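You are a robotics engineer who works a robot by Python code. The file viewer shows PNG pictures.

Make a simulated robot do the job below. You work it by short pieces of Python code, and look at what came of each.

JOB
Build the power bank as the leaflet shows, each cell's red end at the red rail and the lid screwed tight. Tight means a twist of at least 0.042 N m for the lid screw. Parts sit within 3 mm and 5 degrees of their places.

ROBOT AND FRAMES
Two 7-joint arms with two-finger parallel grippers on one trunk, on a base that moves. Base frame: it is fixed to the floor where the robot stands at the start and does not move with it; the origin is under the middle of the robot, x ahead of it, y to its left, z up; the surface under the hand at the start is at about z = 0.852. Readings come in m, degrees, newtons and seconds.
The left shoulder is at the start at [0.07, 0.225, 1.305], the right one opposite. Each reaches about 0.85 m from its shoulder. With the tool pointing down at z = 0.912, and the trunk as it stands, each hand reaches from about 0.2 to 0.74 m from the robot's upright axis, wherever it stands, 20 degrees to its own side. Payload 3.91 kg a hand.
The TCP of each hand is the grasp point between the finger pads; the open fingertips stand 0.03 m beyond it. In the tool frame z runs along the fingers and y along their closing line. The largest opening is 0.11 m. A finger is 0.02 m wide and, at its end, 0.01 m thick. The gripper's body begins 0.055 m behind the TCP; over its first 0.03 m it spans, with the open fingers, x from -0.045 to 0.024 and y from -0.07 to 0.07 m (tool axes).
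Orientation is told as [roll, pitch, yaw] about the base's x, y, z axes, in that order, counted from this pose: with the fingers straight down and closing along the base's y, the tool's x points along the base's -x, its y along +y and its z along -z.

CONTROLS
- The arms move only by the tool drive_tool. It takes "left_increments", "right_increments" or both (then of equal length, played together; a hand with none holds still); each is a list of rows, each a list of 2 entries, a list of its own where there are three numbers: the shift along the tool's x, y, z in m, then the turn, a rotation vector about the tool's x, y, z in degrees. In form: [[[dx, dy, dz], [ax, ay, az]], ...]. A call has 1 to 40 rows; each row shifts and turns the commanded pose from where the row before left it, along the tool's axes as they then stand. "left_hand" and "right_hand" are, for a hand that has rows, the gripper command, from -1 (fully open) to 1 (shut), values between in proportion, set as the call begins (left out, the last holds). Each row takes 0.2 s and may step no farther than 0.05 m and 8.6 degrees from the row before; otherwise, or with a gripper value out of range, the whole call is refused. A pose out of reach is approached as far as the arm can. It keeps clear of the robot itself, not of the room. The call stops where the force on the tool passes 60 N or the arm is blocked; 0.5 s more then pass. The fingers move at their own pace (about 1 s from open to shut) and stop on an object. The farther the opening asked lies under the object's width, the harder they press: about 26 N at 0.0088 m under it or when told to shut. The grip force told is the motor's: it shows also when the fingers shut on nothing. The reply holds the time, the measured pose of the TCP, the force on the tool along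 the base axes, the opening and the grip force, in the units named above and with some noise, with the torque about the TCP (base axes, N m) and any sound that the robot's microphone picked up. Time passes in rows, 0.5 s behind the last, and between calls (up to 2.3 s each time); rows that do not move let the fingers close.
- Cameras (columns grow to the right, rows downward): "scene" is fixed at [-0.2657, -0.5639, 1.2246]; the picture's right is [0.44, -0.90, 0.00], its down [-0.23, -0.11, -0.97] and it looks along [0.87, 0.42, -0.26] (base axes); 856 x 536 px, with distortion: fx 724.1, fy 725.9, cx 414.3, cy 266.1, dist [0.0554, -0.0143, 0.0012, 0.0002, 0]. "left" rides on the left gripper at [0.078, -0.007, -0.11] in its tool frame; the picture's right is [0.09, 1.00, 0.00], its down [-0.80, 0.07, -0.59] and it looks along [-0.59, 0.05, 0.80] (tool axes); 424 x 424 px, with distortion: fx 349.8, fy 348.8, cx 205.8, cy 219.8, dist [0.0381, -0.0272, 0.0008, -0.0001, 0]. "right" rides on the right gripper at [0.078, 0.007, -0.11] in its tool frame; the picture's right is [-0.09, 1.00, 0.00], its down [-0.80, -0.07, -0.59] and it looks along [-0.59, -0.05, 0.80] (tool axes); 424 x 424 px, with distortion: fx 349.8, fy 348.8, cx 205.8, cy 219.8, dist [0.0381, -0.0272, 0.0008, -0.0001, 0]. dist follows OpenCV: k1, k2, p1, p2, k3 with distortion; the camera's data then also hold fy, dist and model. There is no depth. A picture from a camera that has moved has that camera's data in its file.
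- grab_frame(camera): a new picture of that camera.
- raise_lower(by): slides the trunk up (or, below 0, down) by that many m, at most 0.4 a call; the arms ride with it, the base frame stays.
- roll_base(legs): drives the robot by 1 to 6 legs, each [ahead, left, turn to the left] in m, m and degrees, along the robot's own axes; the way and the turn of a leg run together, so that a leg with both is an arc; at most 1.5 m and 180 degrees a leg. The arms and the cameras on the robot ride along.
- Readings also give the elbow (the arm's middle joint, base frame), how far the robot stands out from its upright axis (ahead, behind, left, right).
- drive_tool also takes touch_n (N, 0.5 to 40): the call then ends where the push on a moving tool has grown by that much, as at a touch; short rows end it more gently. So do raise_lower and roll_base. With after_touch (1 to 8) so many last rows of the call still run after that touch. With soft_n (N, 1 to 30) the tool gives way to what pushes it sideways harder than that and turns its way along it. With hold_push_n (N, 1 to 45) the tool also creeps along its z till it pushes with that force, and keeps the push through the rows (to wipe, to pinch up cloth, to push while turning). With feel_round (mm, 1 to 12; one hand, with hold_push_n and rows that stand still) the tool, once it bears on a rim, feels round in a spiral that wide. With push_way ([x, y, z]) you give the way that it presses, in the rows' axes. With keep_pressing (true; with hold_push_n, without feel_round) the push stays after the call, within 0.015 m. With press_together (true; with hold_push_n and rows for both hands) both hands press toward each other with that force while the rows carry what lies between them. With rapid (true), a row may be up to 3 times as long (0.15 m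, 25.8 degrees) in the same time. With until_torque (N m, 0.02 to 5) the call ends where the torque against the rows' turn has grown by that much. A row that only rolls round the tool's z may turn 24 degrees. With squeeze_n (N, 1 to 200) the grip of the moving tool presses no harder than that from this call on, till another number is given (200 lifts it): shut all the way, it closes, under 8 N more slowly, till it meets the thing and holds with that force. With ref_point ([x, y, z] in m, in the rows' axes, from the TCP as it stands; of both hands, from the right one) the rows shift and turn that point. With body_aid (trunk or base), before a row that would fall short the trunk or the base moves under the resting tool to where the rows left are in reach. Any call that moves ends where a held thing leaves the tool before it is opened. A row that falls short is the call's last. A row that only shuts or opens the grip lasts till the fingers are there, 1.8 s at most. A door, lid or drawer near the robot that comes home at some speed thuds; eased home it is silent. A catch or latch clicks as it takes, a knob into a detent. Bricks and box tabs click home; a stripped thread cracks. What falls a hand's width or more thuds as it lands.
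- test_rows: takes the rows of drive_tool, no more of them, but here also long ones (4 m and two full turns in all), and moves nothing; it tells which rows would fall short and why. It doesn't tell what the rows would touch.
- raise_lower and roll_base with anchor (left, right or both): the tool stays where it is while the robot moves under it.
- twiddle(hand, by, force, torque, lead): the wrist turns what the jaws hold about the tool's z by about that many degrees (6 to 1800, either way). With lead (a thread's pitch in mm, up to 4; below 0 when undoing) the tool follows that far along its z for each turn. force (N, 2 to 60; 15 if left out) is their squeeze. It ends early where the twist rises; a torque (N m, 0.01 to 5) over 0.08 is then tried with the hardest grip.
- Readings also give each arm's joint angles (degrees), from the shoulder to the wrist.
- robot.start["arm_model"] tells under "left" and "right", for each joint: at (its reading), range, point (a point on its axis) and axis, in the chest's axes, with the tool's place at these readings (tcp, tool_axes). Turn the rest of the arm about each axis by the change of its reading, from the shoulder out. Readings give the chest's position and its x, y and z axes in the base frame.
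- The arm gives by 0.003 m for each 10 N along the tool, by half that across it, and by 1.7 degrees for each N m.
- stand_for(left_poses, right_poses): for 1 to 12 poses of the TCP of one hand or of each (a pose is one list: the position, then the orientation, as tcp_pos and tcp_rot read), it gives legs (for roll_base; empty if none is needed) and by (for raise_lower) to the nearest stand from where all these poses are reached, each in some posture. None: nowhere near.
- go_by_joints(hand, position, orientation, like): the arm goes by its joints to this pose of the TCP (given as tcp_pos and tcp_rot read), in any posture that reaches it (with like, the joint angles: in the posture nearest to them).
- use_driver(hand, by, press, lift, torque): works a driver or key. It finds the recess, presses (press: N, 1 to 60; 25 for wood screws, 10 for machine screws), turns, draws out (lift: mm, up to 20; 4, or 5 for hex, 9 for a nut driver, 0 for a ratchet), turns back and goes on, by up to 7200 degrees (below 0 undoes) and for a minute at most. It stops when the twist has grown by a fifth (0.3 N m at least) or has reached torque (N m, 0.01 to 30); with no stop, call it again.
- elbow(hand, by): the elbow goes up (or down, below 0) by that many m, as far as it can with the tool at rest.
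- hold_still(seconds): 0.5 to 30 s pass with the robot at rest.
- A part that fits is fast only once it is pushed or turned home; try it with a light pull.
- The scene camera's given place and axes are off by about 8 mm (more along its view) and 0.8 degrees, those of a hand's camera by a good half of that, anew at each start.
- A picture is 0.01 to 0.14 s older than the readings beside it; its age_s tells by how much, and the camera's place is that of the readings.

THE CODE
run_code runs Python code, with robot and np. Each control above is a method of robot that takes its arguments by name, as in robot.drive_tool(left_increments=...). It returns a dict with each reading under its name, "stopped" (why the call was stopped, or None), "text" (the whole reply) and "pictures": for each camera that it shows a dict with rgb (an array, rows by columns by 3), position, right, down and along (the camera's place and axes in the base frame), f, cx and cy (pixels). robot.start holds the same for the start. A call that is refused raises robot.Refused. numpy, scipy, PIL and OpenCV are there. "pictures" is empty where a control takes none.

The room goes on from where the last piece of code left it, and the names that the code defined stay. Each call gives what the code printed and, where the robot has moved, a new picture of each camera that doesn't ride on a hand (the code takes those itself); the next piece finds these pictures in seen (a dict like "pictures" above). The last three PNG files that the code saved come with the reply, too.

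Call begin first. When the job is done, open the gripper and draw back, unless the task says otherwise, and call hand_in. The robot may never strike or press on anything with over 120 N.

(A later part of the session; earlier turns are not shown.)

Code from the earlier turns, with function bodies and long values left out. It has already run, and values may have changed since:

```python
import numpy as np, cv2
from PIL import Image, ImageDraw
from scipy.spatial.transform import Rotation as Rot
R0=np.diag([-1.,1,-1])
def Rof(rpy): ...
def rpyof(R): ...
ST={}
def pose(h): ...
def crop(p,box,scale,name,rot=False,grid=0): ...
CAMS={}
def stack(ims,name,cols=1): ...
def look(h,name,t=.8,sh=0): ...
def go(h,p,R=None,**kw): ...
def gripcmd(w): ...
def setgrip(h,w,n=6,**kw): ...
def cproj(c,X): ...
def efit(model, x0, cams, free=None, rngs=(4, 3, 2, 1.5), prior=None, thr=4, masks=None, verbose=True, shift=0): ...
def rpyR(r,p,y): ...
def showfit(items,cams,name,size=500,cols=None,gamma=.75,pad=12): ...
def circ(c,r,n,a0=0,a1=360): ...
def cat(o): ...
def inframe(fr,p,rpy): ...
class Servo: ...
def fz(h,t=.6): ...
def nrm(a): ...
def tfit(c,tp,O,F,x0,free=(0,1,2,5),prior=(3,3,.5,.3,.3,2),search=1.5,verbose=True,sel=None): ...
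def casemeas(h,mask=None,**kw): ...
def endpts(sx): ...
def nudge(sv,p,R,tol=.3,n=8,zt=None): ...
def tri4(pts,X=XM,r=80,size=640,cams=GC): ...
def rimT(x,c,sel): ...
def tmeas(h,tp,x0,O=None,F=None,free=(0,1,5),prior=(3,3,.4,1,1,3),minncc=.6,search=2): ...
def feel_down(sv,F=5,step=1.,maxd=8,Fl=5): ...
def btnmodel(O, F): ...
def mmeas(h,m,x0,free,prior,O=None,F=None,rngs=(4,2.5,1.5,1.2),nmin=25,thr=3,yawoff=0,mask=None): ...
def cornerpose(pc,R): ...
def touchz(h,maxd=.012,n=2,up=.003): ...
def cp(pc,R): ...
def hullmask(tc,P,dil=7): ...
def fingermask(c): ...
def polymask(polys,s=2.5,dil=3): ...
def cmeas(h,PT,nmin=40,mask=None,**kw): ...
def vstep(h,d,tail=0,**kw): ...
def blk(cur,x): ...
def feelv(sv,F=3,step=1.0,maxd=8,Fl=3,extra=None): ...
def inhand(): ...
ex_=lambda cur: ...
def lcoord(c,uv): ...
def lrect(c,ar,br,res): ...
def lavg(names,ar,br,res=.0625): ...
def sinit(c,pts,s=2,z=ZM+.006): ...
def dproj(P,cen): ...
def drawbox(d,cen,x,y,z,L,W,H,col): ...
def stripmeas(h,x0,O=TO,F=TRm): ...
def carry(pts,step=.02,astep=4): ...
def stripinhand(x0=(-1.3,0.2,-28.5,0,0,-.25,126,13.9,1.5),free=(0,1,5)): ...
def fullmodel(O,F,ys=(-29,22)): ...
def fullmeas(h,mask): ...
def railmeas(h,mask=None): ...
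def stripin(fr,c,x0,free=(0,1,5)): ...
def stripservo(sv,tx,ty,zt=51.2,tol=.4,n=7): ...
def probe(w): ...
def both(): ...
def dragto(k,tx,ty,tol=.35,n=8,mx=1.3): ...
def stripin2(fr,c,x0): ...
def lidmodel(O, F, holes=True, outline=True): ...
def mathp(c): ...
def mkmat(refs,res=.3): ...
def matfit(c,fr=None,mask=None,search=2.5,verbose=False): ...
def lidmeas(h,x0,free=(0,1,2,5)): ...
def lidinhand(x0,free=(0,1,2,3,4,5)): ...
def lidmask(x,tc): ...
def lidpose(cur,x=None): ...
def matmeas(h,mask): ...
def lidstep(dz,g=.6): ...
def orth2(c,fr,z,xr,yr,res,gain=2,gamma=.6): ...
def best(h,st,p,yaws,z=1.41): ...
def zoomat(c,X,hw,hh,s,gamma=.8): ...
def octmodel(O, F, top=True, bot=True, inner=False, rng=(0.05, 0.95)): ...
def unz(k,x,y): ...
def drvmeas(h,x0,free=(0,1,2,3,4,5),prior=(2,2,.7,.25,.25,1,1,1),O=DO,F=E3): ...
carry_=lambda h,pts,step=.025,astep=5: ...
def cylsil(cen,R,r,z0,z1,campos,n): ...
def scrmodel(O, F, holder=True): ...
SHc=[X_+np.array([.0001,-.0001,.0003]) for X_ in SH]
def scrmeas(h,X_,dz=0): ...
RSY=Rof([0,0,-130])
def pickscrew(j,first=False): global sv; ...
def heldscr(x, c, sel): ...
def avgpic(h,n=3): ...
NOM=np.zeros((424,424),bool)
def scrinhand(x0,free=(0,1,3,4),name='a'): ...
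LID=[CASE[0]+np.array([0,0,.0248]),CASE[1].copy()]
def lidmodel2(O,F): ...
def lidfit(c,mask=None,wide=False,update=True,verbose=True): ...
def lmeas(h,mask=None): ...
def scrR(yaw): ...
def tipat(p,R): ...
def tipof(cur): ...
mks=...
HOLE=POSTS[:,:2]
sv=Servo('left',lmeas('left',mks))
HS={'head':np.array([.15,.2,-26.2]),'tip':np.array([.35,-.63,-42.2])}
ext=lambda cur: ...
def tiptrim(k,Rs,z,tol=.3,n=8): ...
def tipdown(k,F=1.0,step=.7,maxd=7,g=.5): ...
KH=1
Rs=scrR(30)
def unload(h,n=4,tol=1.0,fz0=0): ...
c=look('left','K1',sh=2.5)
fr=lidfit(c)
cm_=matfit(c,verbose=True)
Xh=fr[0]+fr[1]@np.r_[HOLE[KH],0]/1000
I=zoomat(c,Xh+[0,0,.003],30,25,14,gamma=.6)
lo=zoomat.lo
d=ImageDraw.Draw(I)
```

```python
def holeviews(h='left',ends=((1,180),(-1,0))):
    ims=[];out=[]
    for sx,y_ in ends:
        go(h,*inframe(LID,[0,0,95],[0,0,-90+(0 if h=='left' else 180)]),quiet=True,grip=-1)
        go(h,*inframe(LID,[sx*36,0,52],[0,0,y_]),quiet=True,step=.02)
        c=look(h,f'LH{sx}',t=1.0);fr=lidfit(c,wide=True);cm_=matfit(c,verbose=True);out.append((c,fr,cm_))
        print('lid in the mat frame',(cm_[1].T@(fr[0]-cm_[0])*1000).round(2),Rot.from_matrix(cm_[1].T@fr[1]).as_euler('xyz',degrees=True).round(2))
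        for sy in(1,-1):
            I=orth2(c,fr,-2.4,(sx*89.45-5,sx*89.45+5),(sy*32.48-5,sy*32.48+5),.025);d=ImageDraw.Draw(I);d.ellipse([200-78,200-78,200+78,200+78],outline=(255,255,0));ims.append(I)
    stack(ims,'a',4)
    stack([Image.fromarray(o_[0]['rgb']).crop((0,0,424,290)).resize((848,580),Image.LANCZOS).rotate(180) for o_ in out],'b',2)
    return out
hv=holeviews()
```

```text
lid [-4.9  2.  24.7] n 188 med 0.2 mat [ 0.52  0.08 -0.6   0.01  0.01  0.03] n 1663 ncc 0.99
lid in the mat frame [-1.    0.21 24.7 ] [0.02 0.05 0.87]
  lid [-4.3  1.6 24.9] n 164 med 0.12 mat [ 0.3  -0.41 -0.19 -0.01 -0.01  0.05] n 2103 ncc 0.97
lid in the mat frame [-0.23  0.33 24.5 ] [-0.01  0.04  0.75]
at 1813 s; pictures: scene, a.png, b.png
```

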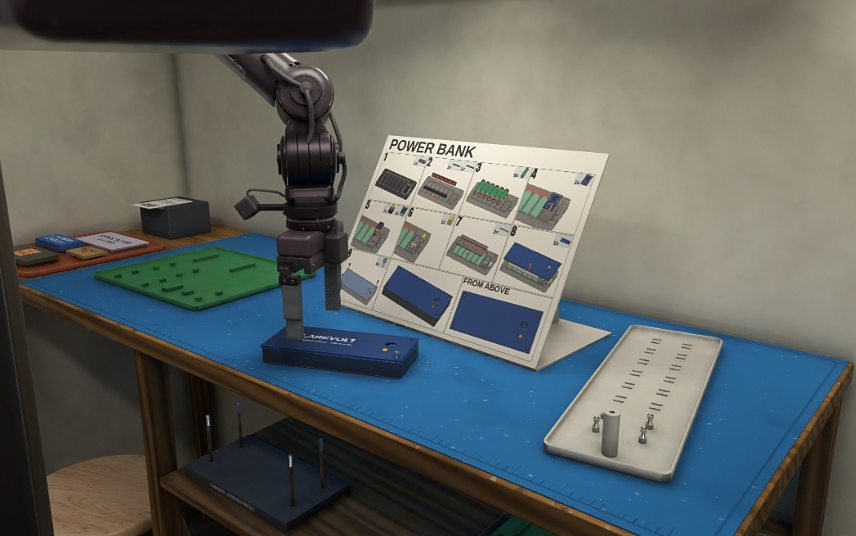

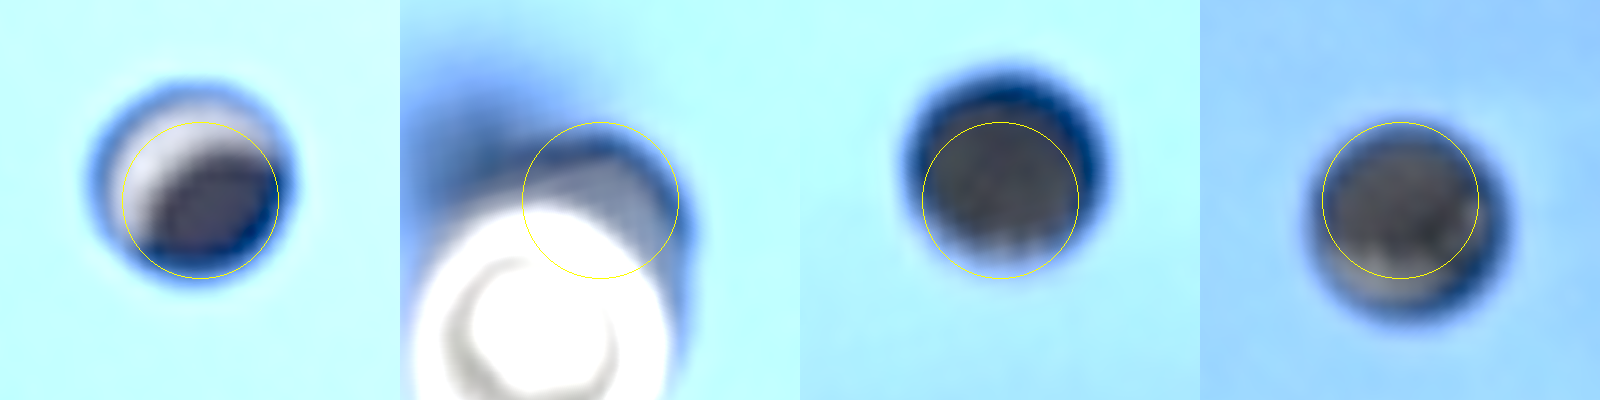

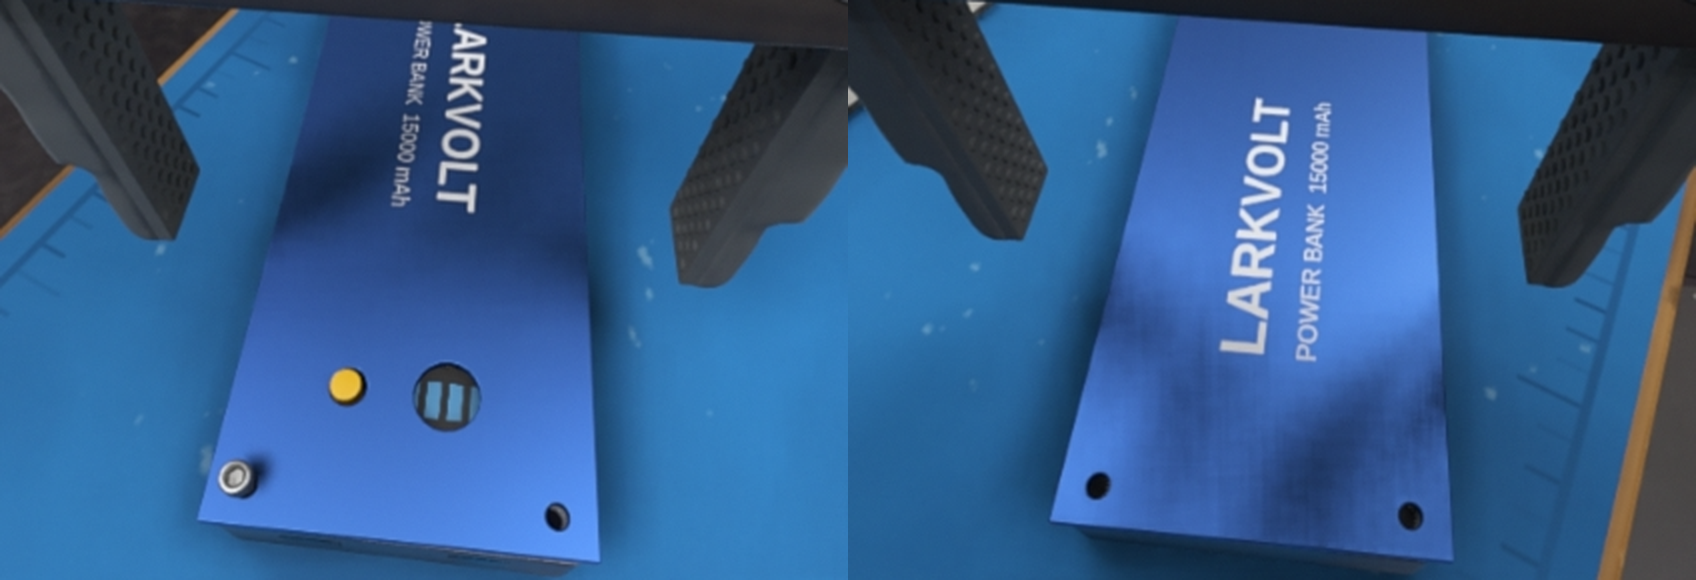

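```python
def heldshank(x,c,sel):
    R=R0@rpyR(*x[3:6]);cen=R0@x[:3]/1000
    o,a=cylsil(cen,R,x[7],-9,-x[8]+.3,c['position'],6);o+=[circ([0,0,-x[8]],x[7],7,a-70,a+70)]
    P,T=cat(o);return cen+P@R.T/1000,T@R.T,0
def pickscrew(j):
    global sv
    p,R=pose('left');go('left',[p[0],p[1],max(p[2],.96)],R,quiet=True)
    go('left',[.47,-.33,.97],RSY,quiet=True,grip=gripcmd(.018))
    go('left',SHc[j]+[0,0,.088],RSY,quiet=True)
    go('left',SHc[j]+[0,0,.042],RSY,quiet=True,step=.015)
    sv=Servo('left',scrmeas('left',SHc[j]));sv.see()
    Hh=RSY@R0;t=Hh@[0,-.2,0]
    sv.to(t+[0,0,35],RSY,step=4);sv.see()
    assert np.abs(sv.cur[0][:2]).max()<2.5
    sv.to(t+[0,0,25.8],RSY,step=3);sv.see()
    for i in range(14):
        e=Hh.T@sv.cur[0]-[0,-.2,25.8]
        if abs(e[0])<.5 and abs(e[1])<.22 and abs(e[2])<.8: break
        d=-e*.6;d=d*max(1,.5/np.linalg.norm(d));vstep('left',Hh@d);sv.cur=sv.meas();print((Hh.T@sv.cur[0]).round(2))
    pre=Hh.T@sv.cur[0];print('pre',pre.round(2));pickscrew.c=sv.meas.c
    setgrip('left',None,n=7,squeeze_n=20)
    look('left','SG0');print(ST['left_mean force'])
    vstep('left',[0,0,3]);vstep('left',[0,0,7]);vstep('left',[0,0,15]);vstep('left',[0,0,15],tail=1)
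    c,tc=avgpic('left');print(ST['left_mean force'],ST['left_opening'])
    x0=[-pre[0]+.1,.2,-pre[2]-.2,0,0,0,3.2,1.7,15.6]
    x=efit(heldshank,x0,[tc],free=[3,4],rngs=(3,2,1.2),prior=[1,1,1,8,8,1,1,1,1],masks=[NOM],thr=3)
    HS['head']=x[:3].copy();HS['tip']=x[:3]+rpyR(*x[3:6])@[0,0,-16];print(HS)
    tc=dict(tc);tc['rgb']=tc['rgb'].astype(np.uint8);showfit([(heldshank,x)],[tc],'a',size=600,pad=18)
    stack([Image.fromarray(q['rgb']).crop((170,120,260,215)).resize((540,570),Image.BICUBIC).rotate(180) for q in(pickscrew.c,CAMS['SG0'],c)],'b',3)
pickscrew(1)
```

```text
scr [0.62 0.44 0.  ] sc 26.8 n 42 med 0.11 F [-0.33, 0.13, -0.01] seen [-0.98  2.69 41.86] [  -0.     -0.21 -129.98] est [-0.98  2.69 41.86] [  -0.     -0.21 -129.98]
  scr [0.52 0.7  0.  ] sc 24.9 n 42 med 0.17 F [0.01, 0.1, 0.17] seen [-1.    0.16 33.14] [   0.18    0.28 -130.05] est [-0.57  0.15 34.07] [   0.09    0.14 -130.02]
  scr [0.11 0.61 0.  ] sc 24.2 n 42 med 0.11 F [0.03, 0.18, 0.09] seen [-1.52  0.96 26.1 ] [  -0.13   -0.05 -130.05] est [-0.61  0.41 25.9 ] [  -0.04   -0.02 -130.02]
  scr [0.35 0.92 0.  ] sc 24.7 n 42 med 0.14 F [0.15, 0.0, 0.06] [ 0.5  -0.52 25.93]
  scr [0.31 0.89 0.  ] sc 25.8 n 42 med 0.15 F [-0.05, 0.05, 0.25] [ 0.52 -0.52 25.93]
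  scr [0.42 0.31 0.  ] sc 24.5 n 42 med 0.11 F [-0.11, 0.1, 0.03] [-0.03  0.33 25.25]
  scr [-0.19  0.55  0.  ] sc 24.1 n 42 med 0.22 F [-0.23, -0.02, -0.01] [ 0.02 -0.42 25.01]
  scr [-0.12  0.19  0.  ] sc 26.8 n 42 med 0.13 F [-0.03, -0.26, -0.14] [ 0.1   0.08 26.99]
  scr [0.48 1.29 0.  ] sc 24.6 n 42 med 0.2 F [-0.11, -0.26, -0.09] [-0.4   0.09 25.47]
  scr [0.48 1.29 0.  ] sc 24.6 n 42 med 0.15 F [-0.22, 0.12, 0.13] [-0.33  0.08 25.47]
  scr [0.6  0.92 0.  ] sc 25.0 n 42 med 0.15 F [-0.03, 0.15, -0.16] [ 0.79 -0.85 25.06]
  scr [0.6  0.92 0.  ] sc 26.1 n 42 med 0.2 F [0.32, -0.04, 0.14] [ 0.72 -0.77 25.11]
  scr [1.04 0.63 0.  ] sc 26.3 n 42 med 0.17 F [-0.12, 0.06, 0.31] [ 0.16  0.16 26.38]
  scr [-0.79  0.62  0.  ] sc 26.0 n 42 med 0.12 F [0.27, 0.15, 0.28] [-0.6  -0.4  26.95]
  scr [-0.78  0.59  0.  ] sc 25.4 n 42 med 0.14 F [0.11, -0.04, -0.01] [-0.66 -0.38 26.95]
  scr [-0.05  0.51  0.  ] sc 25.5 n 42 med 0.15 F [0.02, -0.1, -0.02] [ 0.37 -0.24 25.12]
pre [ 0.37 -0.24 25.12]
left p=[ 0.4276 -0.4365  0.8974] rot=[0.0, -0.1, -130.1] F=[-0.5, 0.0, -0.5] T=[-0.01, -0.01, -0.03] open=0.0057 gf=23.9 j=[64.3, 7.3, -102.2, 63.4, -64.4, -16.0, 45.1]
[0.04, 0.04, -0.22]
[-0.1, -0.01, -0.27] 0.0057
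efit [ -0.27   0.2  -25.32   2.27  -0.82   0.     3.2    1.7   15.6 ] n 19 med px 0.29
{'head': array([ -0.2654,   0.2   , -25.3236]), 'tip': array([ -0.037 ,   0.8327, -41.3094])}
at 1845 s; pictures: scene, a.png, b.png
```

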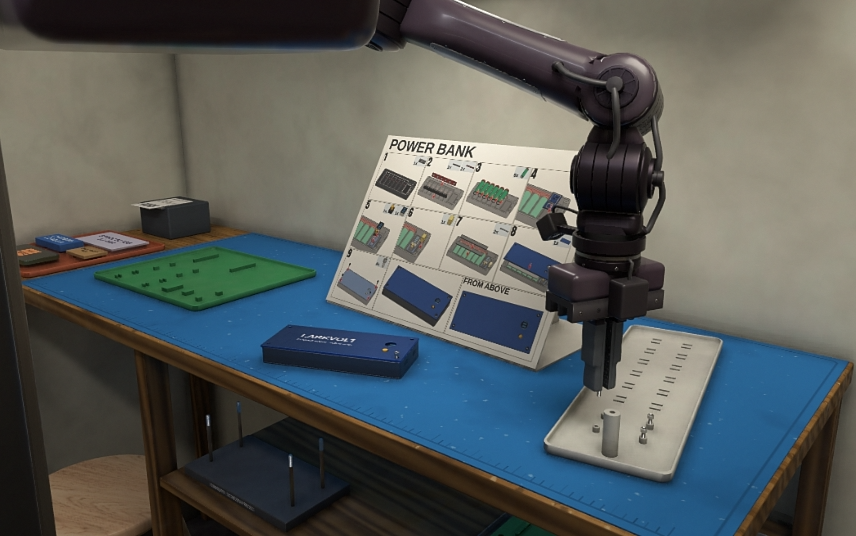

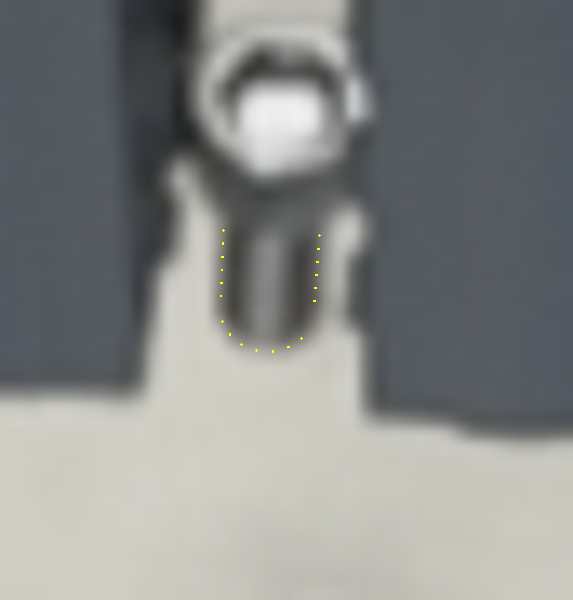

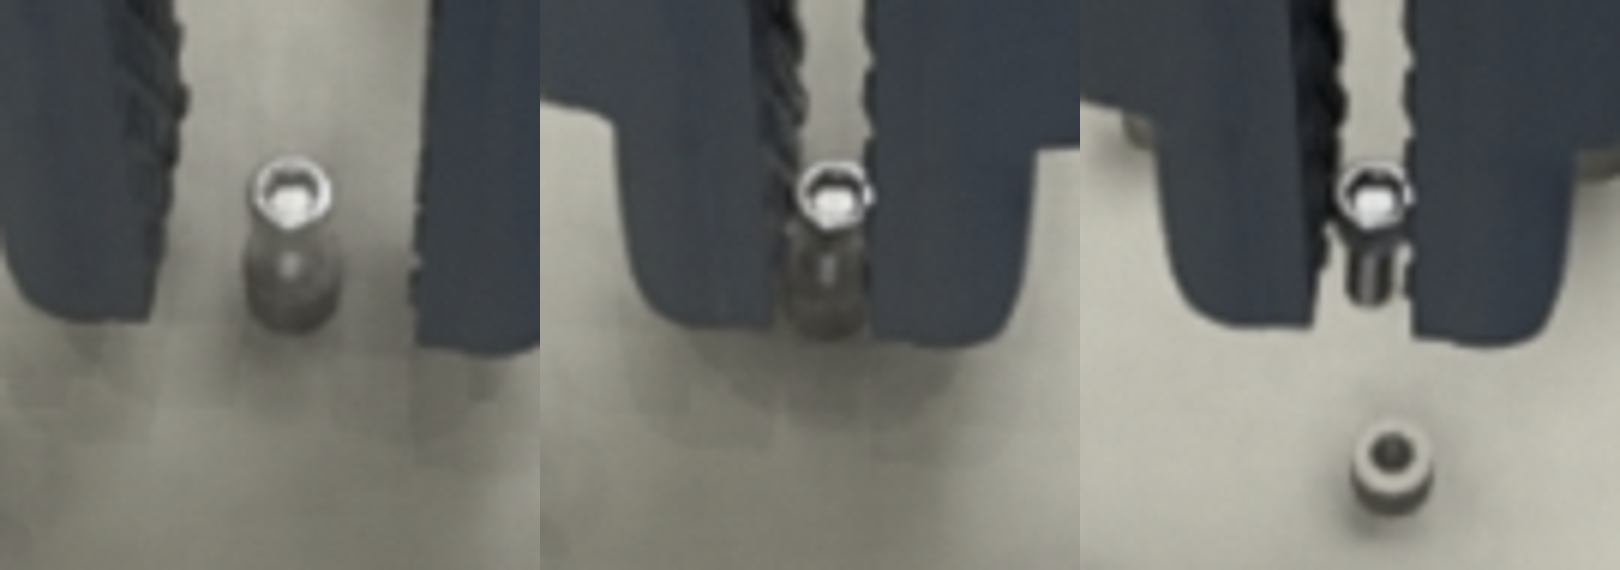

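```python
def tipdown2(tgt,zmin=-8.0,step=.8):
    for i in range(20):
        t=tipof(sv.cur);f=np.array(ST['left_mean force'])
        if t[2]<zmin: break
        if np.hypot(*f[:2])>.8 and t[2]<-.5: e=LID[1].T@np.r_[np.clip(f[:2]*.2,-.5,.5),0];e=e[:2]
        else: e=tgt-t[:2];e=e*.5*(np.abs(e)>(.2 if t[2]>-2 else .35))
        vstep('left',LID[1]@np.r_[e,-step]);sv.cur=sv.meas();print(ext(sv.cur))
        f=np.array(ST['left_mean force'])
        if f[2]>1.5 or np.hypot(*f[:2])>3: break
    sv.est=None
def placescrew(k,yaw,off=(0,0)):
    global sv,KH
    KH=k;Rs=scrR(yaw);tgt=HOLE[k]+off
    p,R=pose('left');W=lambda q:LID[0]+LID[1]@q/1000
    mid=W(np.r_[HOLE[k]*.6,85]);ym=rpyof(R)[2];yt=yaw-81.2;yt=yt-360 if yt>-15 else yt
    carry_('left',[([p[0]+.01,p[1]+.03,.965],R),(mid,Rof([0,0,(ym+yt)/2])),(W(tipat([*tgt,30],Rs)),LID[1]@Rs)])
    go('left',W(tipat([*tgt,12],Rs)),LID[1]@Rs,quiet=True,step=.01)
    sv=Servo('left',lmeas('left',mks));sv.see()
    sv.to(tipat([*tgt,3],Rs),Rs,step=4);sv.see()
    nudge(sv,tipat([*tgt,1.6],Rs),Rs,tol=.3);print(ext(sv.cur))
    tipdown2(tgt)
    crop(CAMS['K1'],(150,115,280,225),8,'a',rot=True)
placescrew(2,180,(0.1,.25))
```

```text
lid [-5.5  1.  24.6] n 106 med 0.19 F [-0.08, -0.02, -0.06] seen [-89.21  31.95  52.84] [ -2.21   0.84 179.56] est [-89.21  31.95  52.84] [ -2.21   0.84 179.56]
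  lid [-5.1  1.1 24.8] n 86 med 0.09 F [-0.12, 0.1, 0.01] seen [-88.74  30.77  44.87] [  -2.69    0.72 -179.92] est [-89.36  31.35  44.59] [  -2.48    0.77 -179.97]
  lid [-5.   1.1 24.5] n 86 med 0.1 F [-0.3, 0.05, -0.17] seen [-89.45  31.9   43.17] [  -2.15    0.83 -179.91] est [-89.8   31.92  42.99] [  -2.23    0.82 -179.98]
  lid [-4.8  1.6 25.8] n 84 med 0.12 F [-0.2, 0.28, -0.4] seen [-90.66  31.47  42.77] [  -2.16    0.87 -179.87] est [-90.15  31.81  42.87] [  -2.24    0.83 -179.98]
  lid [-5.2  1.7 24.2] n 85 med 0.11 F [0.08, -0.26, -0.02] seen [-89.85  33.29  42.74] [  -2.17    0.83 -179.89] est [-89.95  32.2   42.87] [  -2.25    0.82 -179.99]
  lid [-4.7  1.1 24.1] n 84 med 0.11 F [-0.13, 0.14, -0.11] seen [-90.65  31.98  42.67] [  -2.17    0.85 -179.9 ] est [-90.11  31.94  42.86] [  -2.25    0.82 -179.99]
  lid [-4.5  1.3 24.4] n 84 med 0.13 F [-0.19, 0.13, 0.22] seen [-89.99  32.17  42.34] [  -2.52    0.73 -179.91] est [-89.98  31.98  42.79] [  -2.32    0.8  -180.  ]
tip [0.02 0.68 1.03]
  lid [-4.5  1.3 24.4] n 84 med 0.13 F [0.22, 0.03, 0.03] tip [0.03 0.71 1.07]
  lid [-5.   2.1 24.8] n 86 med 0.16 F [-0.13, -0.03, -0.2] tip [ 0.15 -0.38 -0.68]
  lid [-5.   2.1 24.8] n 84 med 0.14 F [-0.1, 0.16, -0.41] tip [ 0.18 -0.38 -0.69]
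  lid [-5.1  1.4 24.8] n 83 med 0.13 F [-0.34, 0.05, 0.1] tip [ 0.36  0.65 -1.57]
  lid [-4.9  1.9 24.5] n 82 med 0.13 F [0.01, 0.08, 0.04] tip [ 0.04  0.51 -2.32]
  lid [-4.4  1.5 25. ] n 81 med 0.11 F [-0.17, 0.06, 0.08] tip [ 0.43  0.58 -3.14]
  lid [-4.8  1.5 24.3] n 81 med 0.12 F [0.33, -0.45, -0.47] tip [ 0.13  0.56 -3.91]
  lid [-4.8  1.5 24.3] n 81 med 0.11 F [0.5, -0.19, 0.18] tip [ 0.13  0.56 -3.91]
  lid [-4.6  1.2 25.1] n 80 med 0.17 F [0.57, -0.42, 0.0] tip [ 0.28  0.61 -5.24]
  lid [-4.5  1.8 25. ] n 81 med 0.15 F [0.02, -0.23, -0.15] tip [ 0.44  0.71 -5.97]
  lid [-5.1  0.9 25.3] n 81 med 0.16 F [0.64, -0.51, -0.24] tip [ 0.38  0.85 -6.56]
  lid [-4.7  1.2 24.6] n 80 med 0.14 F [-0.69, -1.1, -1.16] tip [ 0.41  0.99 -7.7 ]
  lid [-4.6  1.2 24.6] n 79 med 0.11 F [-0.72, 0.96, 2.2] tip [ 0.29  0.96 -7.76]
at 1881 s; pictures: scene, a.png
```

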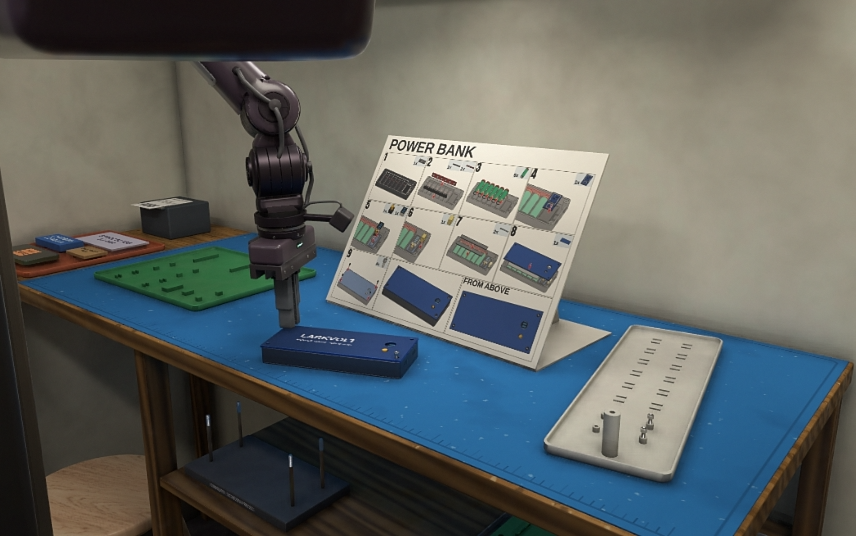

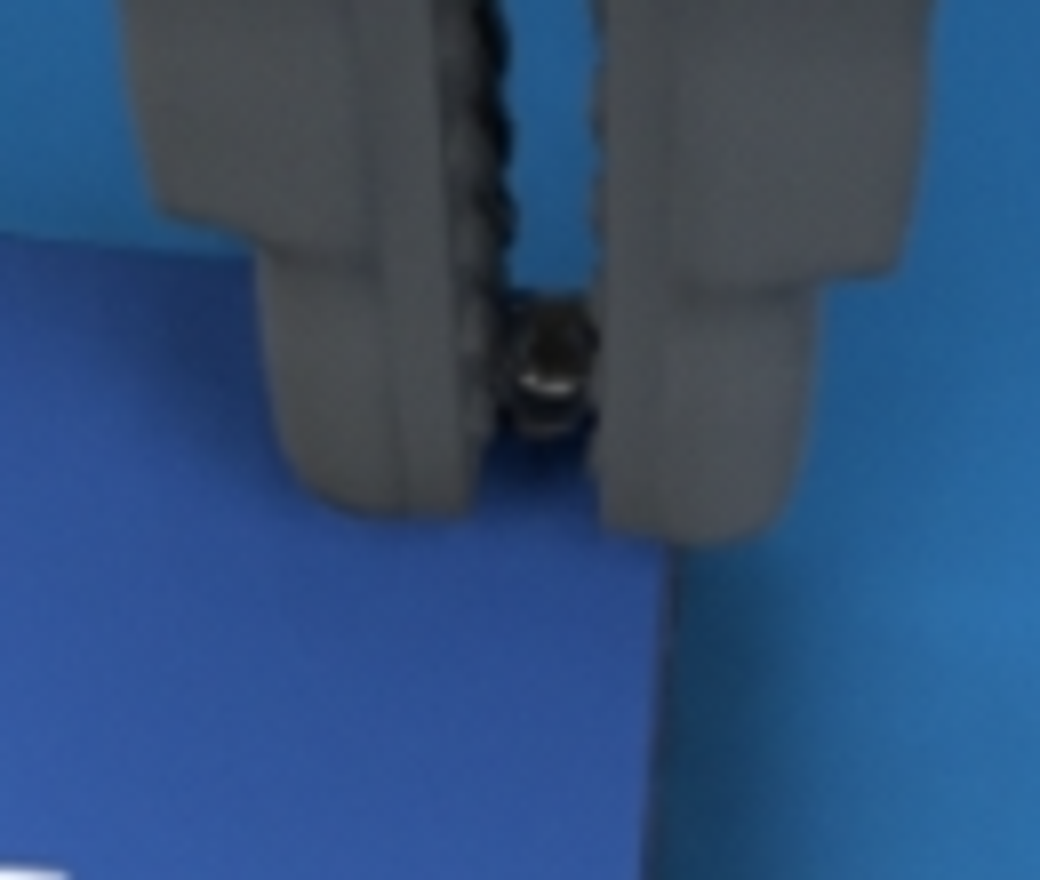

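```python
def releasescrew(name='c'):
    setgrip('left',0.018,n=6,quiet=True)
    vstep('left',[0,0,5]);vstep('left',[0,0,15]);setgrip('left',0.06,n=3,quiet=True)
    c=look('left','K1');fr=lidfit(c);print()
    Xh=fr[0]+fr[1]@np.r_[HOLE[KH],0]/1000
    I=zoomat(c,Xh+[0,0,.003],30,25,10,gamma=.6);lo=zoomat.lo;d=ImageDraw.Draw(I)
    for dz in(0,7.6):
        for u in cproj(c,Xh+circ([0,0,dz],3.2,24)[0]/1000): x,y=(np.array([60,50])-(u-lo+.5))*10;d.ellipse([x-1,y-1,x+1,y+1],fill=(255,255,0))
    I.save(name+'.png')
releasescrew()
p,R=pose('left');go('left',[p[0],p[1],.96],R,quiet=True);go('left',[.48,-.12,.97],Rof([0,0,-190]),quiet=True)
pickscrew(2)
```

```text
lid [-6.1  1.  24.7] n 116 med 0.15 
  scr [0.06 0.03 0.  ] sc 25.2 n 42 med 0.12 F [-0.15, -0.09, 0.03] seen [ 1.8   2.45 44.93] [   0.13    0.06 -129.88] est [ 1.8   2.45 44.93] [   0.13    0.06 -129.88]
  scr [-0.43 -0.3   0.  ] sc 25.3 n 42 med 0.2 F [-0.21, 0.05, -0.15] seen [ 0.49 -0.06 34.72] [   0.1     0.07 -129.9 ] est [ 0.17  0.03 34.86] [   0.05    0.03 -129.95]
  scr [ 0.19 -0.18  0.  ] sc 21.9 n 42 med 0.2 F [0.21, 0.14, -0.14] seen [-0.87  0.33 26.37] [   0.13    0.07 -129.89] est [-0.39  0.2  25.99] [   0.04    0.02 -129.96]
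  scr [ 0.7  -0.25  0.  ] sc 22.1 n 42 med 0.2 F [0.14, -0.05, -0.43] [-0.17  0.28 25.91]
  scr [0.72 0.13 0.  ] sc 22.0 n 42 med 0.19 F [0.32, 0.0, -0.04] [-0.21 -0.36 25.51]
pre [-0.21 -0.36 25.51]
left p=[ 0.4609 -0.4872  0.8967] rot=[-0.1, 0.1, -129.8] F=[0.5, 0.4, 0.6] T=[0.04, 0.01, 0.0] open=0.0058 gf=24.9 j=[64.0, -5.2, -99.0, 39.1, -65.7, -11.6, 34.1]
[0.14, 0.29, 0.64]
[0.0, 0.18, -0.03] 0.0058
efit [  0.31   0.2  -25.71   1.82  -2.25   0.     3.2    1.7   15.6 ] n 19 med px 0.1
{'head': array([  0.3055,   0.2   , -25.7143]), 'tip': array([  0.9334,   0.7083, -41.6939])}
at 1909 s; pictures: scene, c.png, a.png, b.png
```

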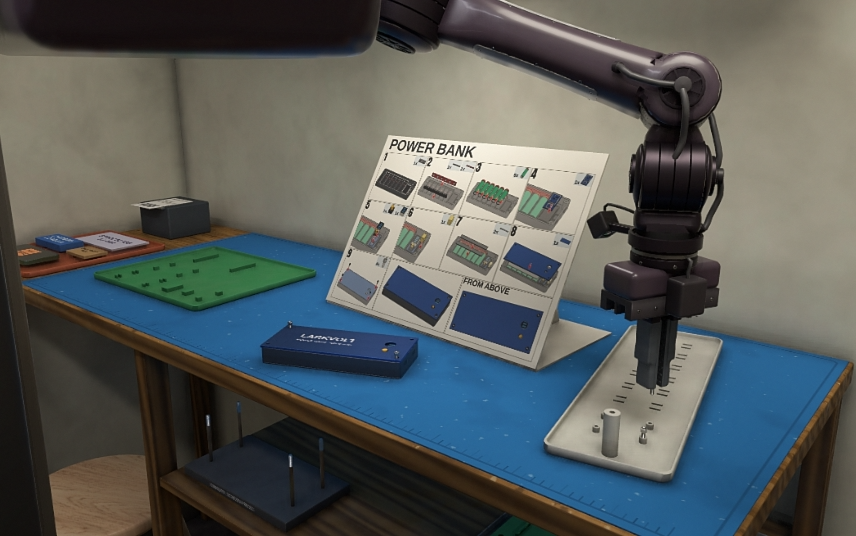

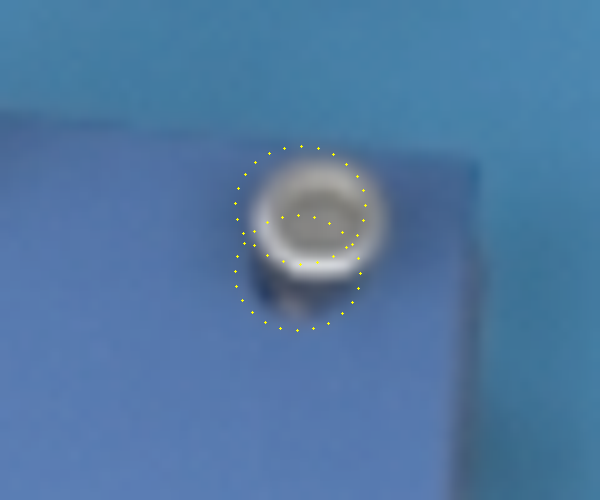

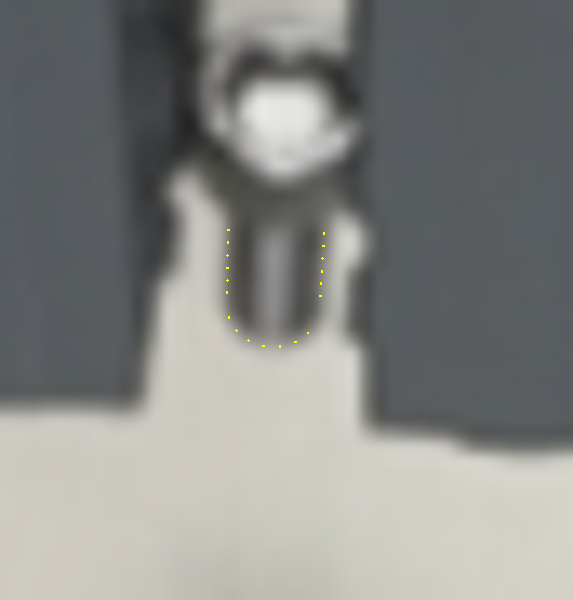

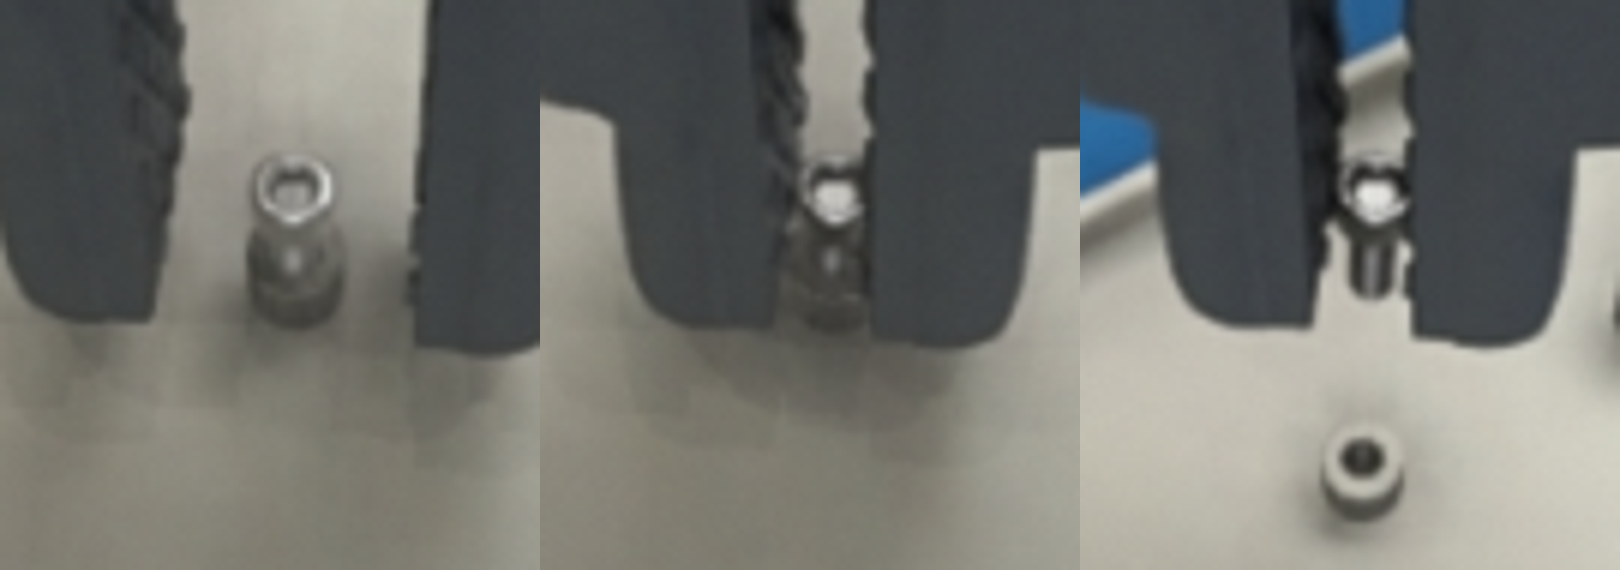

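```python
placescrew(3,0,(0.2,-.4))
```

```text
lid [-5.6  0.7 25.2] n 120 med 0.14 F [0.24, -0.14, 0.0] seen [89.02 33.22 55.48] [-1.73  2.12  0.61] est [89.02 33.22 55.48] [-1.73  2.12  0.61]
  lid [-4.6  1.2 25.1] n 109 med 0.13 F [0.15, 0.03, -0.26] seen [90.55 32.55 44.64] [-1.76  2.12  0.14] est [90.45 32.62 44.67] [-1.79  2.18  0.05]
tip [ 0.49 -0.5   2.94]
  lid [-4.   1.6 24.7] n 109 med 0.17 F [0.09, 0.3, -0.07] tip [ 0.45 -0.37  1.79]
  lid [-4.1  2.2 25. ] n 112 med 0.15 F [0.07, 0.2, -0.28] tip [ 0.32 -0.74  1.21]
  lid [-4.7  2.  24.1] n 111 med 0.15 F [-0.18, -0.08, 0.17] tip [ 0.31 -0.65  0.14]
  lid [-5.   0.5 24. ] n 110 med 0.15 F [0.23, 0.18, -0.33] tip [ 0.14 -0.15 -0.74]
  lid [-5.2  2.9 24.7] n 112 med 0.14 F [-0.11, 0.27, -0.04] tip [ 0.04 -0.49 -1.29]
  lid [-4.6  2.  24.7] n 112 med 0.16 F [0.01, -0.01, -0.27] tip [-0.23 -0.21 -1.76]
  lid [-5.6  1.1 25.1] n 111 med 0.15 F [0.37, 0.01, 0.17] tip [-0.12 -0.54 -2.63]
  lid [-5.1  1.5 25.6] n 113 med 0.14 F [0.24, -2.11, 1.43] tip [-1.24 -0.42 -2.88]
  lid [-5.2  1.3 24.6] n 112 med 0.15 F [-0.97, -1.46, 0.23] tip [-1.07 -0.37 -4.54]
  lid [-4.1  1.7 25.4] n 111 med 0.14 F [-0.32, 0.51, -0.17] tip [ 0.12 -0.35 -5.37]
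  lid [-5.2  1.8 23.8] n 113 med 0.16 F [0.24, 0.59, 0.35] tip [-0.09 -0.5  -6.02]
  lid [-5.4  2.5 25. ] n 110 med 0.13 F [0.75, 0.42, 0.29] tip [-0.18 -0.53 -6.77]
  lid [-4.7  1.5 25.4] n 109 med 0.12 F [-0.4, -0.01, -0.91] tip [-0.28 -0.26 -8.04]
at 1936 s; pictures: scene, a.png
```

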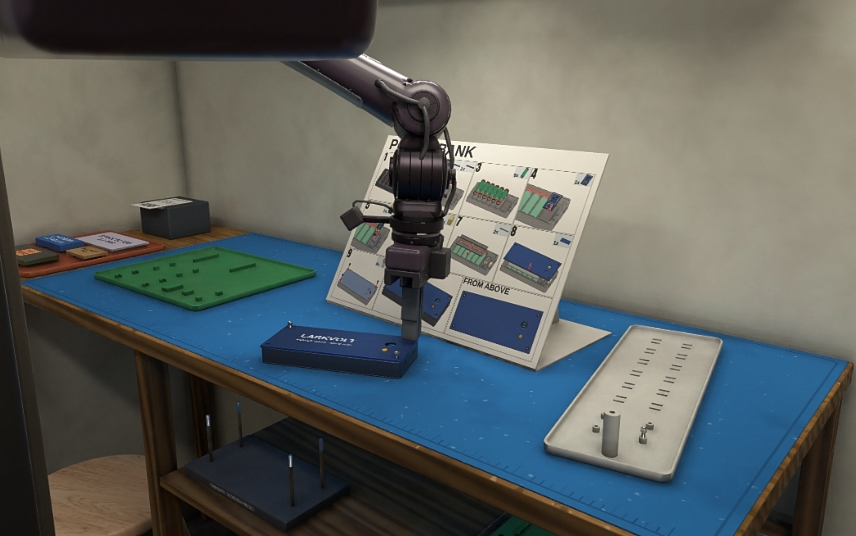

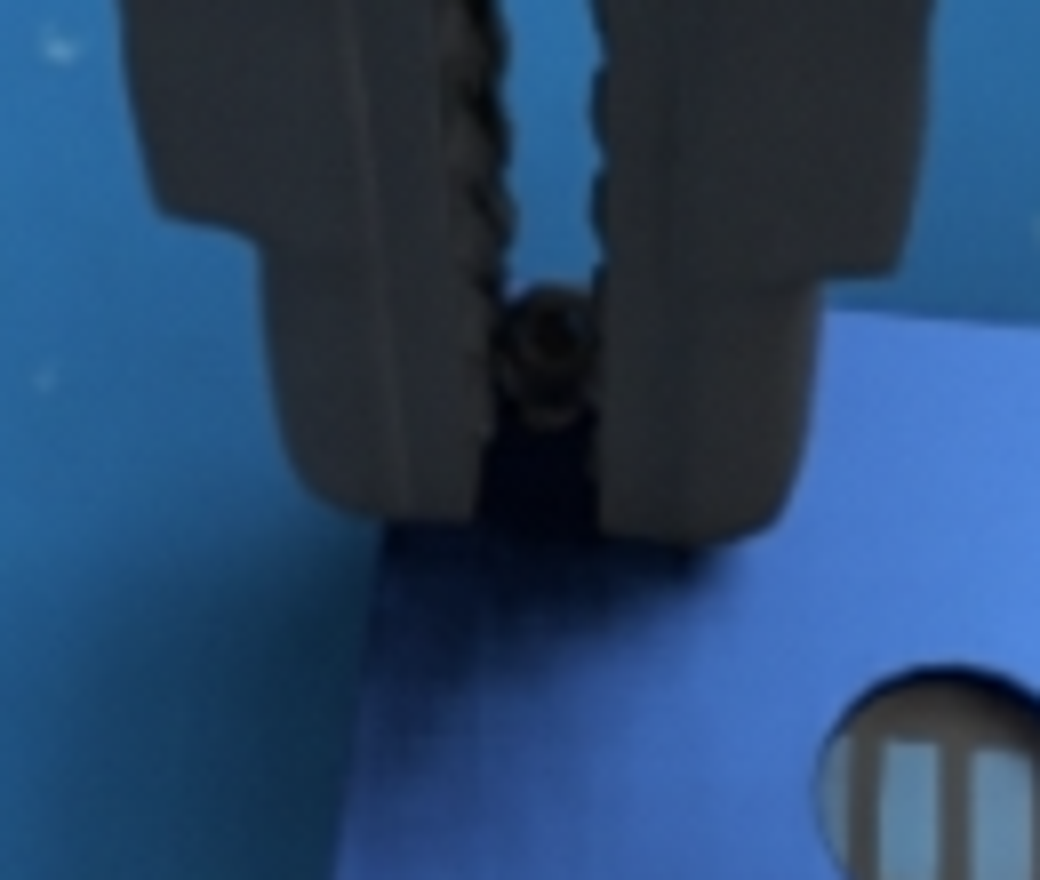

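```python
vstep('left',[0,0,-.7]);sv.cur=sv.meas();print(ext(sv.cur))
if ST['left_mean force'][2]<.8: vstep('left',[0,0,-.6]);sv.cur=sv.meas();print(ext(sv.cur))
releasescrew()
pickscrew(0)
```

```text
lid [-5.2  1.3 25.5] n 110 med 0.12 F [-0.2, 2.0, 1.97] tip [-0.25 -0.26 -8.11]
  lid [-5.4  1.5 24.8] n 149 med 0.22 
  scr [0.01 0.05 0.  ] sc 22.7 n 42 med 0.13 F [-0.17, -0.2, 0.04] seen [-1.6  -0.29 44.33] [  -0.01    0.08 -130.22] est [-1.6  -0.29 44.33] [  -0.01    0.08 -130.22]
  scr [1.42 0.59 0.  ] sc 24.8 n 42 med 0.16 F [-0.18, -0.05, -0.05] seen [-0.24 -0.09 35.46] [   0.04    0.15 -130.19] est [-0.2   0.02 35.23] [   0.02    0.07 -130.09]
  scr [ 0.21 -0.15  0.  ] sc 23.6 n 42 med 0.21 F [-0.26, -0.24, 0.01] seen [ 0.2  -0.05 24.78] [  -0.04    0.12 -130.18] est [-0.04  0.07 25.46] [  -0.01    0.04 -130.06]
  scr [0.27 0.09 0.  ] sc 22.5 n 42 med 0.22 F [-0.51, -0.03, 0.06] [-0.19  0.06 26.2 ]
  scr [0.29 0.41 0.  ] sc 22.1 n 42 med 0.24 F [-0.24, -0.23, -0.1] [ 0.31 -0.08 24.29]
  scr [0.55 0.12 0.  ] sc 22.9 n 42 med 0.23 F [0.08, -0.04, -0.27] [-0.38  0.16 25.21]
  scr [0.53 0.14 0.  ] sc 24.0 n 42 med 0.22 F [-0.17, 0.0, -0.03] [-0.35  0.15 25.21]
  scr [-0.02  0.38  0.  ] sc 21.9 n 42 med 0.26 F [-0.12, 0.05, 0.22] [ 0.7  -0.3  26.35]
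  scr [0.04 0.33 0.  ] sc 23.2 n 42 med 0.17 F [0.02, 0.41, -0.22] [ 0.11 -0.21 26.25]
pre [ 0.11 -0.21 26.25]
left p=[ 0.4278 -0.4852  0.8976] rot=[0.0, -0.4, -130.0] F=[0.1, -0.9, 0.4] T=[-0.02, 0.03, -0.01] open=0.0057 gf=23.8 j=[63.1, -2.3, -98.3, 49.3, -66.2, -15.5, 40.3]
[-0.31, -0.2, -0.03]
[-0.09, -0.31, 0.07] 0.0057
efit [ -0.01   0.2  -26.45   1.65  -1.58   0.     3.2    1.7   15.6 ] n 19 med px 0.11
{'head': array([ -0.0113,   0.2   , -26.4505]), 'tip': array([  0.4297,   0.6606, -42.4378])}
at 1967 s; pictures: scene, c.png, a.png, b.png
```

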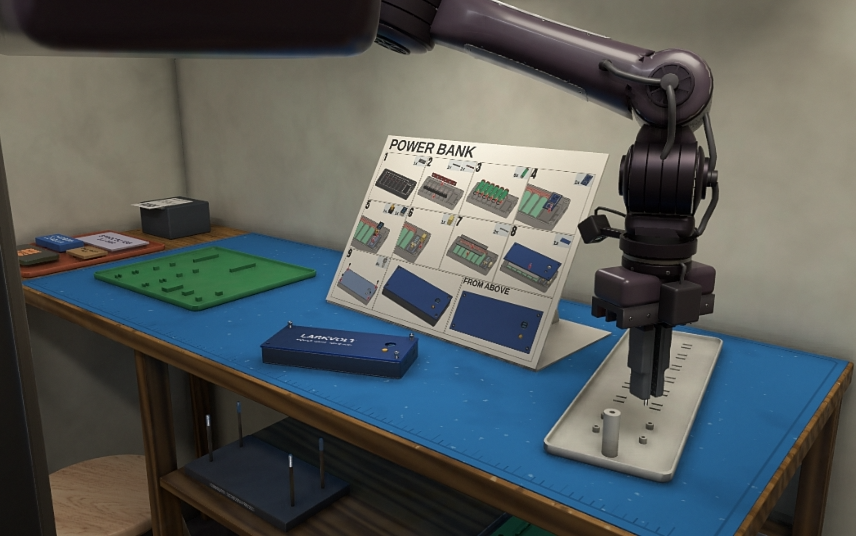

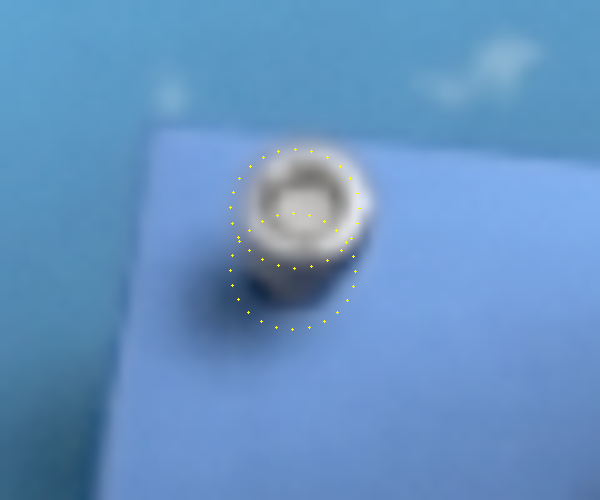

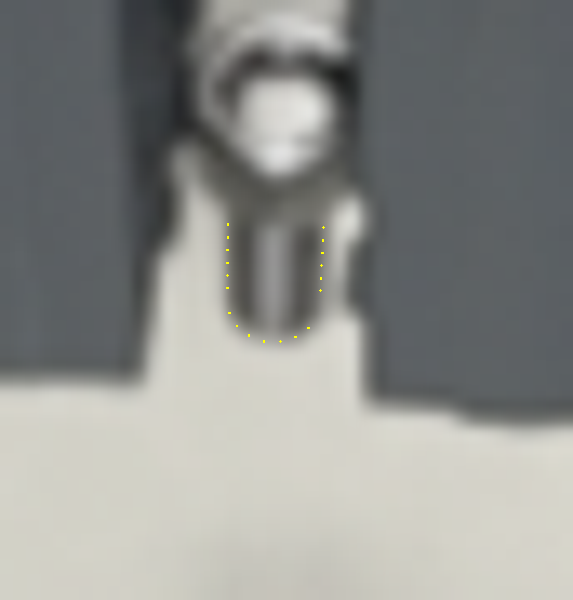

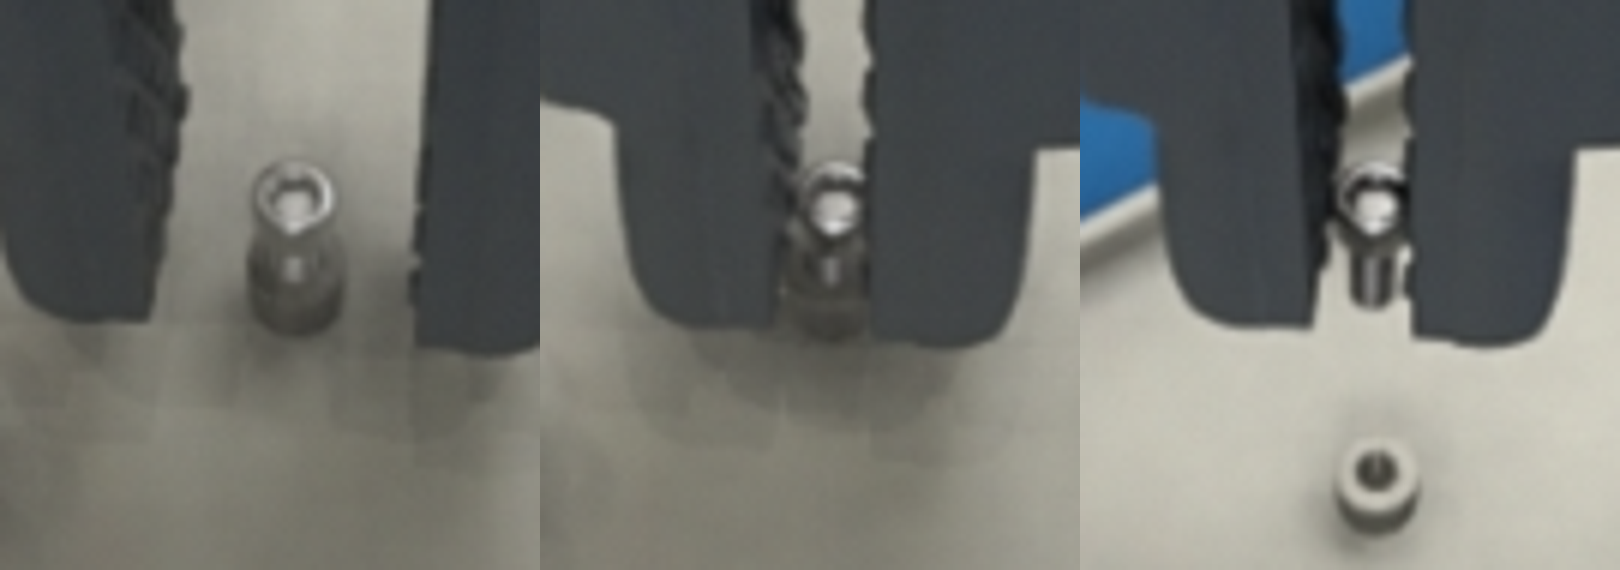

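```python
placescrew(0,-160,(0.1,.45))
```

```text
lid [-5.1  0.8 24.9] n 97 med 0.13 F [0.09, -0.03, 0.24] seen [-90.44 -33.13  55.28] [  -1.5     1.33 -160.35] est [-90.44 -33.13  55.28] [  -1.5     1.33 -160.35]
  lid [-4.8 -0.4 25.1] n 86 med 0.09 F [0.04, 0.09, -0.06] seen [-89.84 -32.71  45.88] [  -1.99    1.83 -159.79] est [-89.85 -32.76  45.66] [  -1.82    1.7  -159.91]
tip [0.2  0.86 3.46]
  lid [-5.4  0.8 25.5] n 88 med 0.09 F [0.26, 0.21, -0.09] tip [0.5  0.74 2.15]
  lid [-5.3  0.9 25.5] n 88 med 0.12 F [-0.07, -0.25, 0.0] tip [0.46 0.81 2.18]
  lid [-5.3  0.8 25. ] n 89 med 0.09 F [0.01, 0.1, 0.13] tip [0.82 0.6  0.94]
  lid [-5.5  1.5 24.9] n 90 med 0.1 F [-0.09, 0.17, -0.23] tip [0.08 0.21 0.65]
  lid [-4.9  0.8 25.8] n 93 med 0.09 F [-0.13, -0.1, 0.1] tip [-0.46  0.78 -0.93]
  lid [-5.7  1.  26.2] n 91 med 0.12 F [-0.27, 0.13, 0.07] tip [ 0.15  0.77 -1.62]
  lid [-4.9  0.4 26.2] n 92 med 0.08 F [-0.03, 0.41, 0.26] tip [ 0.5   0.67 -2.82]
  lid [-5.1  1.  24.6] n 86 med 0.11 F [0.81, 0.02, -0.09] tip [ 0.   -0.07 -3.01]
  lid [-5.1  0.5 24.3] n 85 med 0.11 F [0.37, 0.0, 0.06] tip [-0.04 -0.05 -4.02]
  lid [-5.   0.6 24.6] n 85 med 0.11 F [0.59, 0.42, 0.13] tip [ 0.27  0.03 -4.8 ]
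  lid [-5.2 -0.  24.2] n 87 med 0.1 F [-0.08, 0.01, 0.37] tip [-0.31  0.73 -5.43]
  lid [-5.8  1.1 24.4] n 86 med 0.08 F [0.35, 0.06, -0.08] tip [ 0.16  0.69 -6.61]
  lid [-6.   0.6 24.2] n 85 med 0.07 F [0.7, -0.93, -0.31] tip [ 0.33  0.77 -7.88]
  lid [-6.   0.5 24.2] n 84 med 0.07 F [0.67, -0.79, -0.75] tip [ 0.34  0.77 -7.88]
  lid [-6.1  0.5 24.1] n 85 med 0.09 F [0.19, 1.14, 1.94] tip [ 0.36  0.75 -7.82]
at 1998 s; pictures: scene, a.png
```

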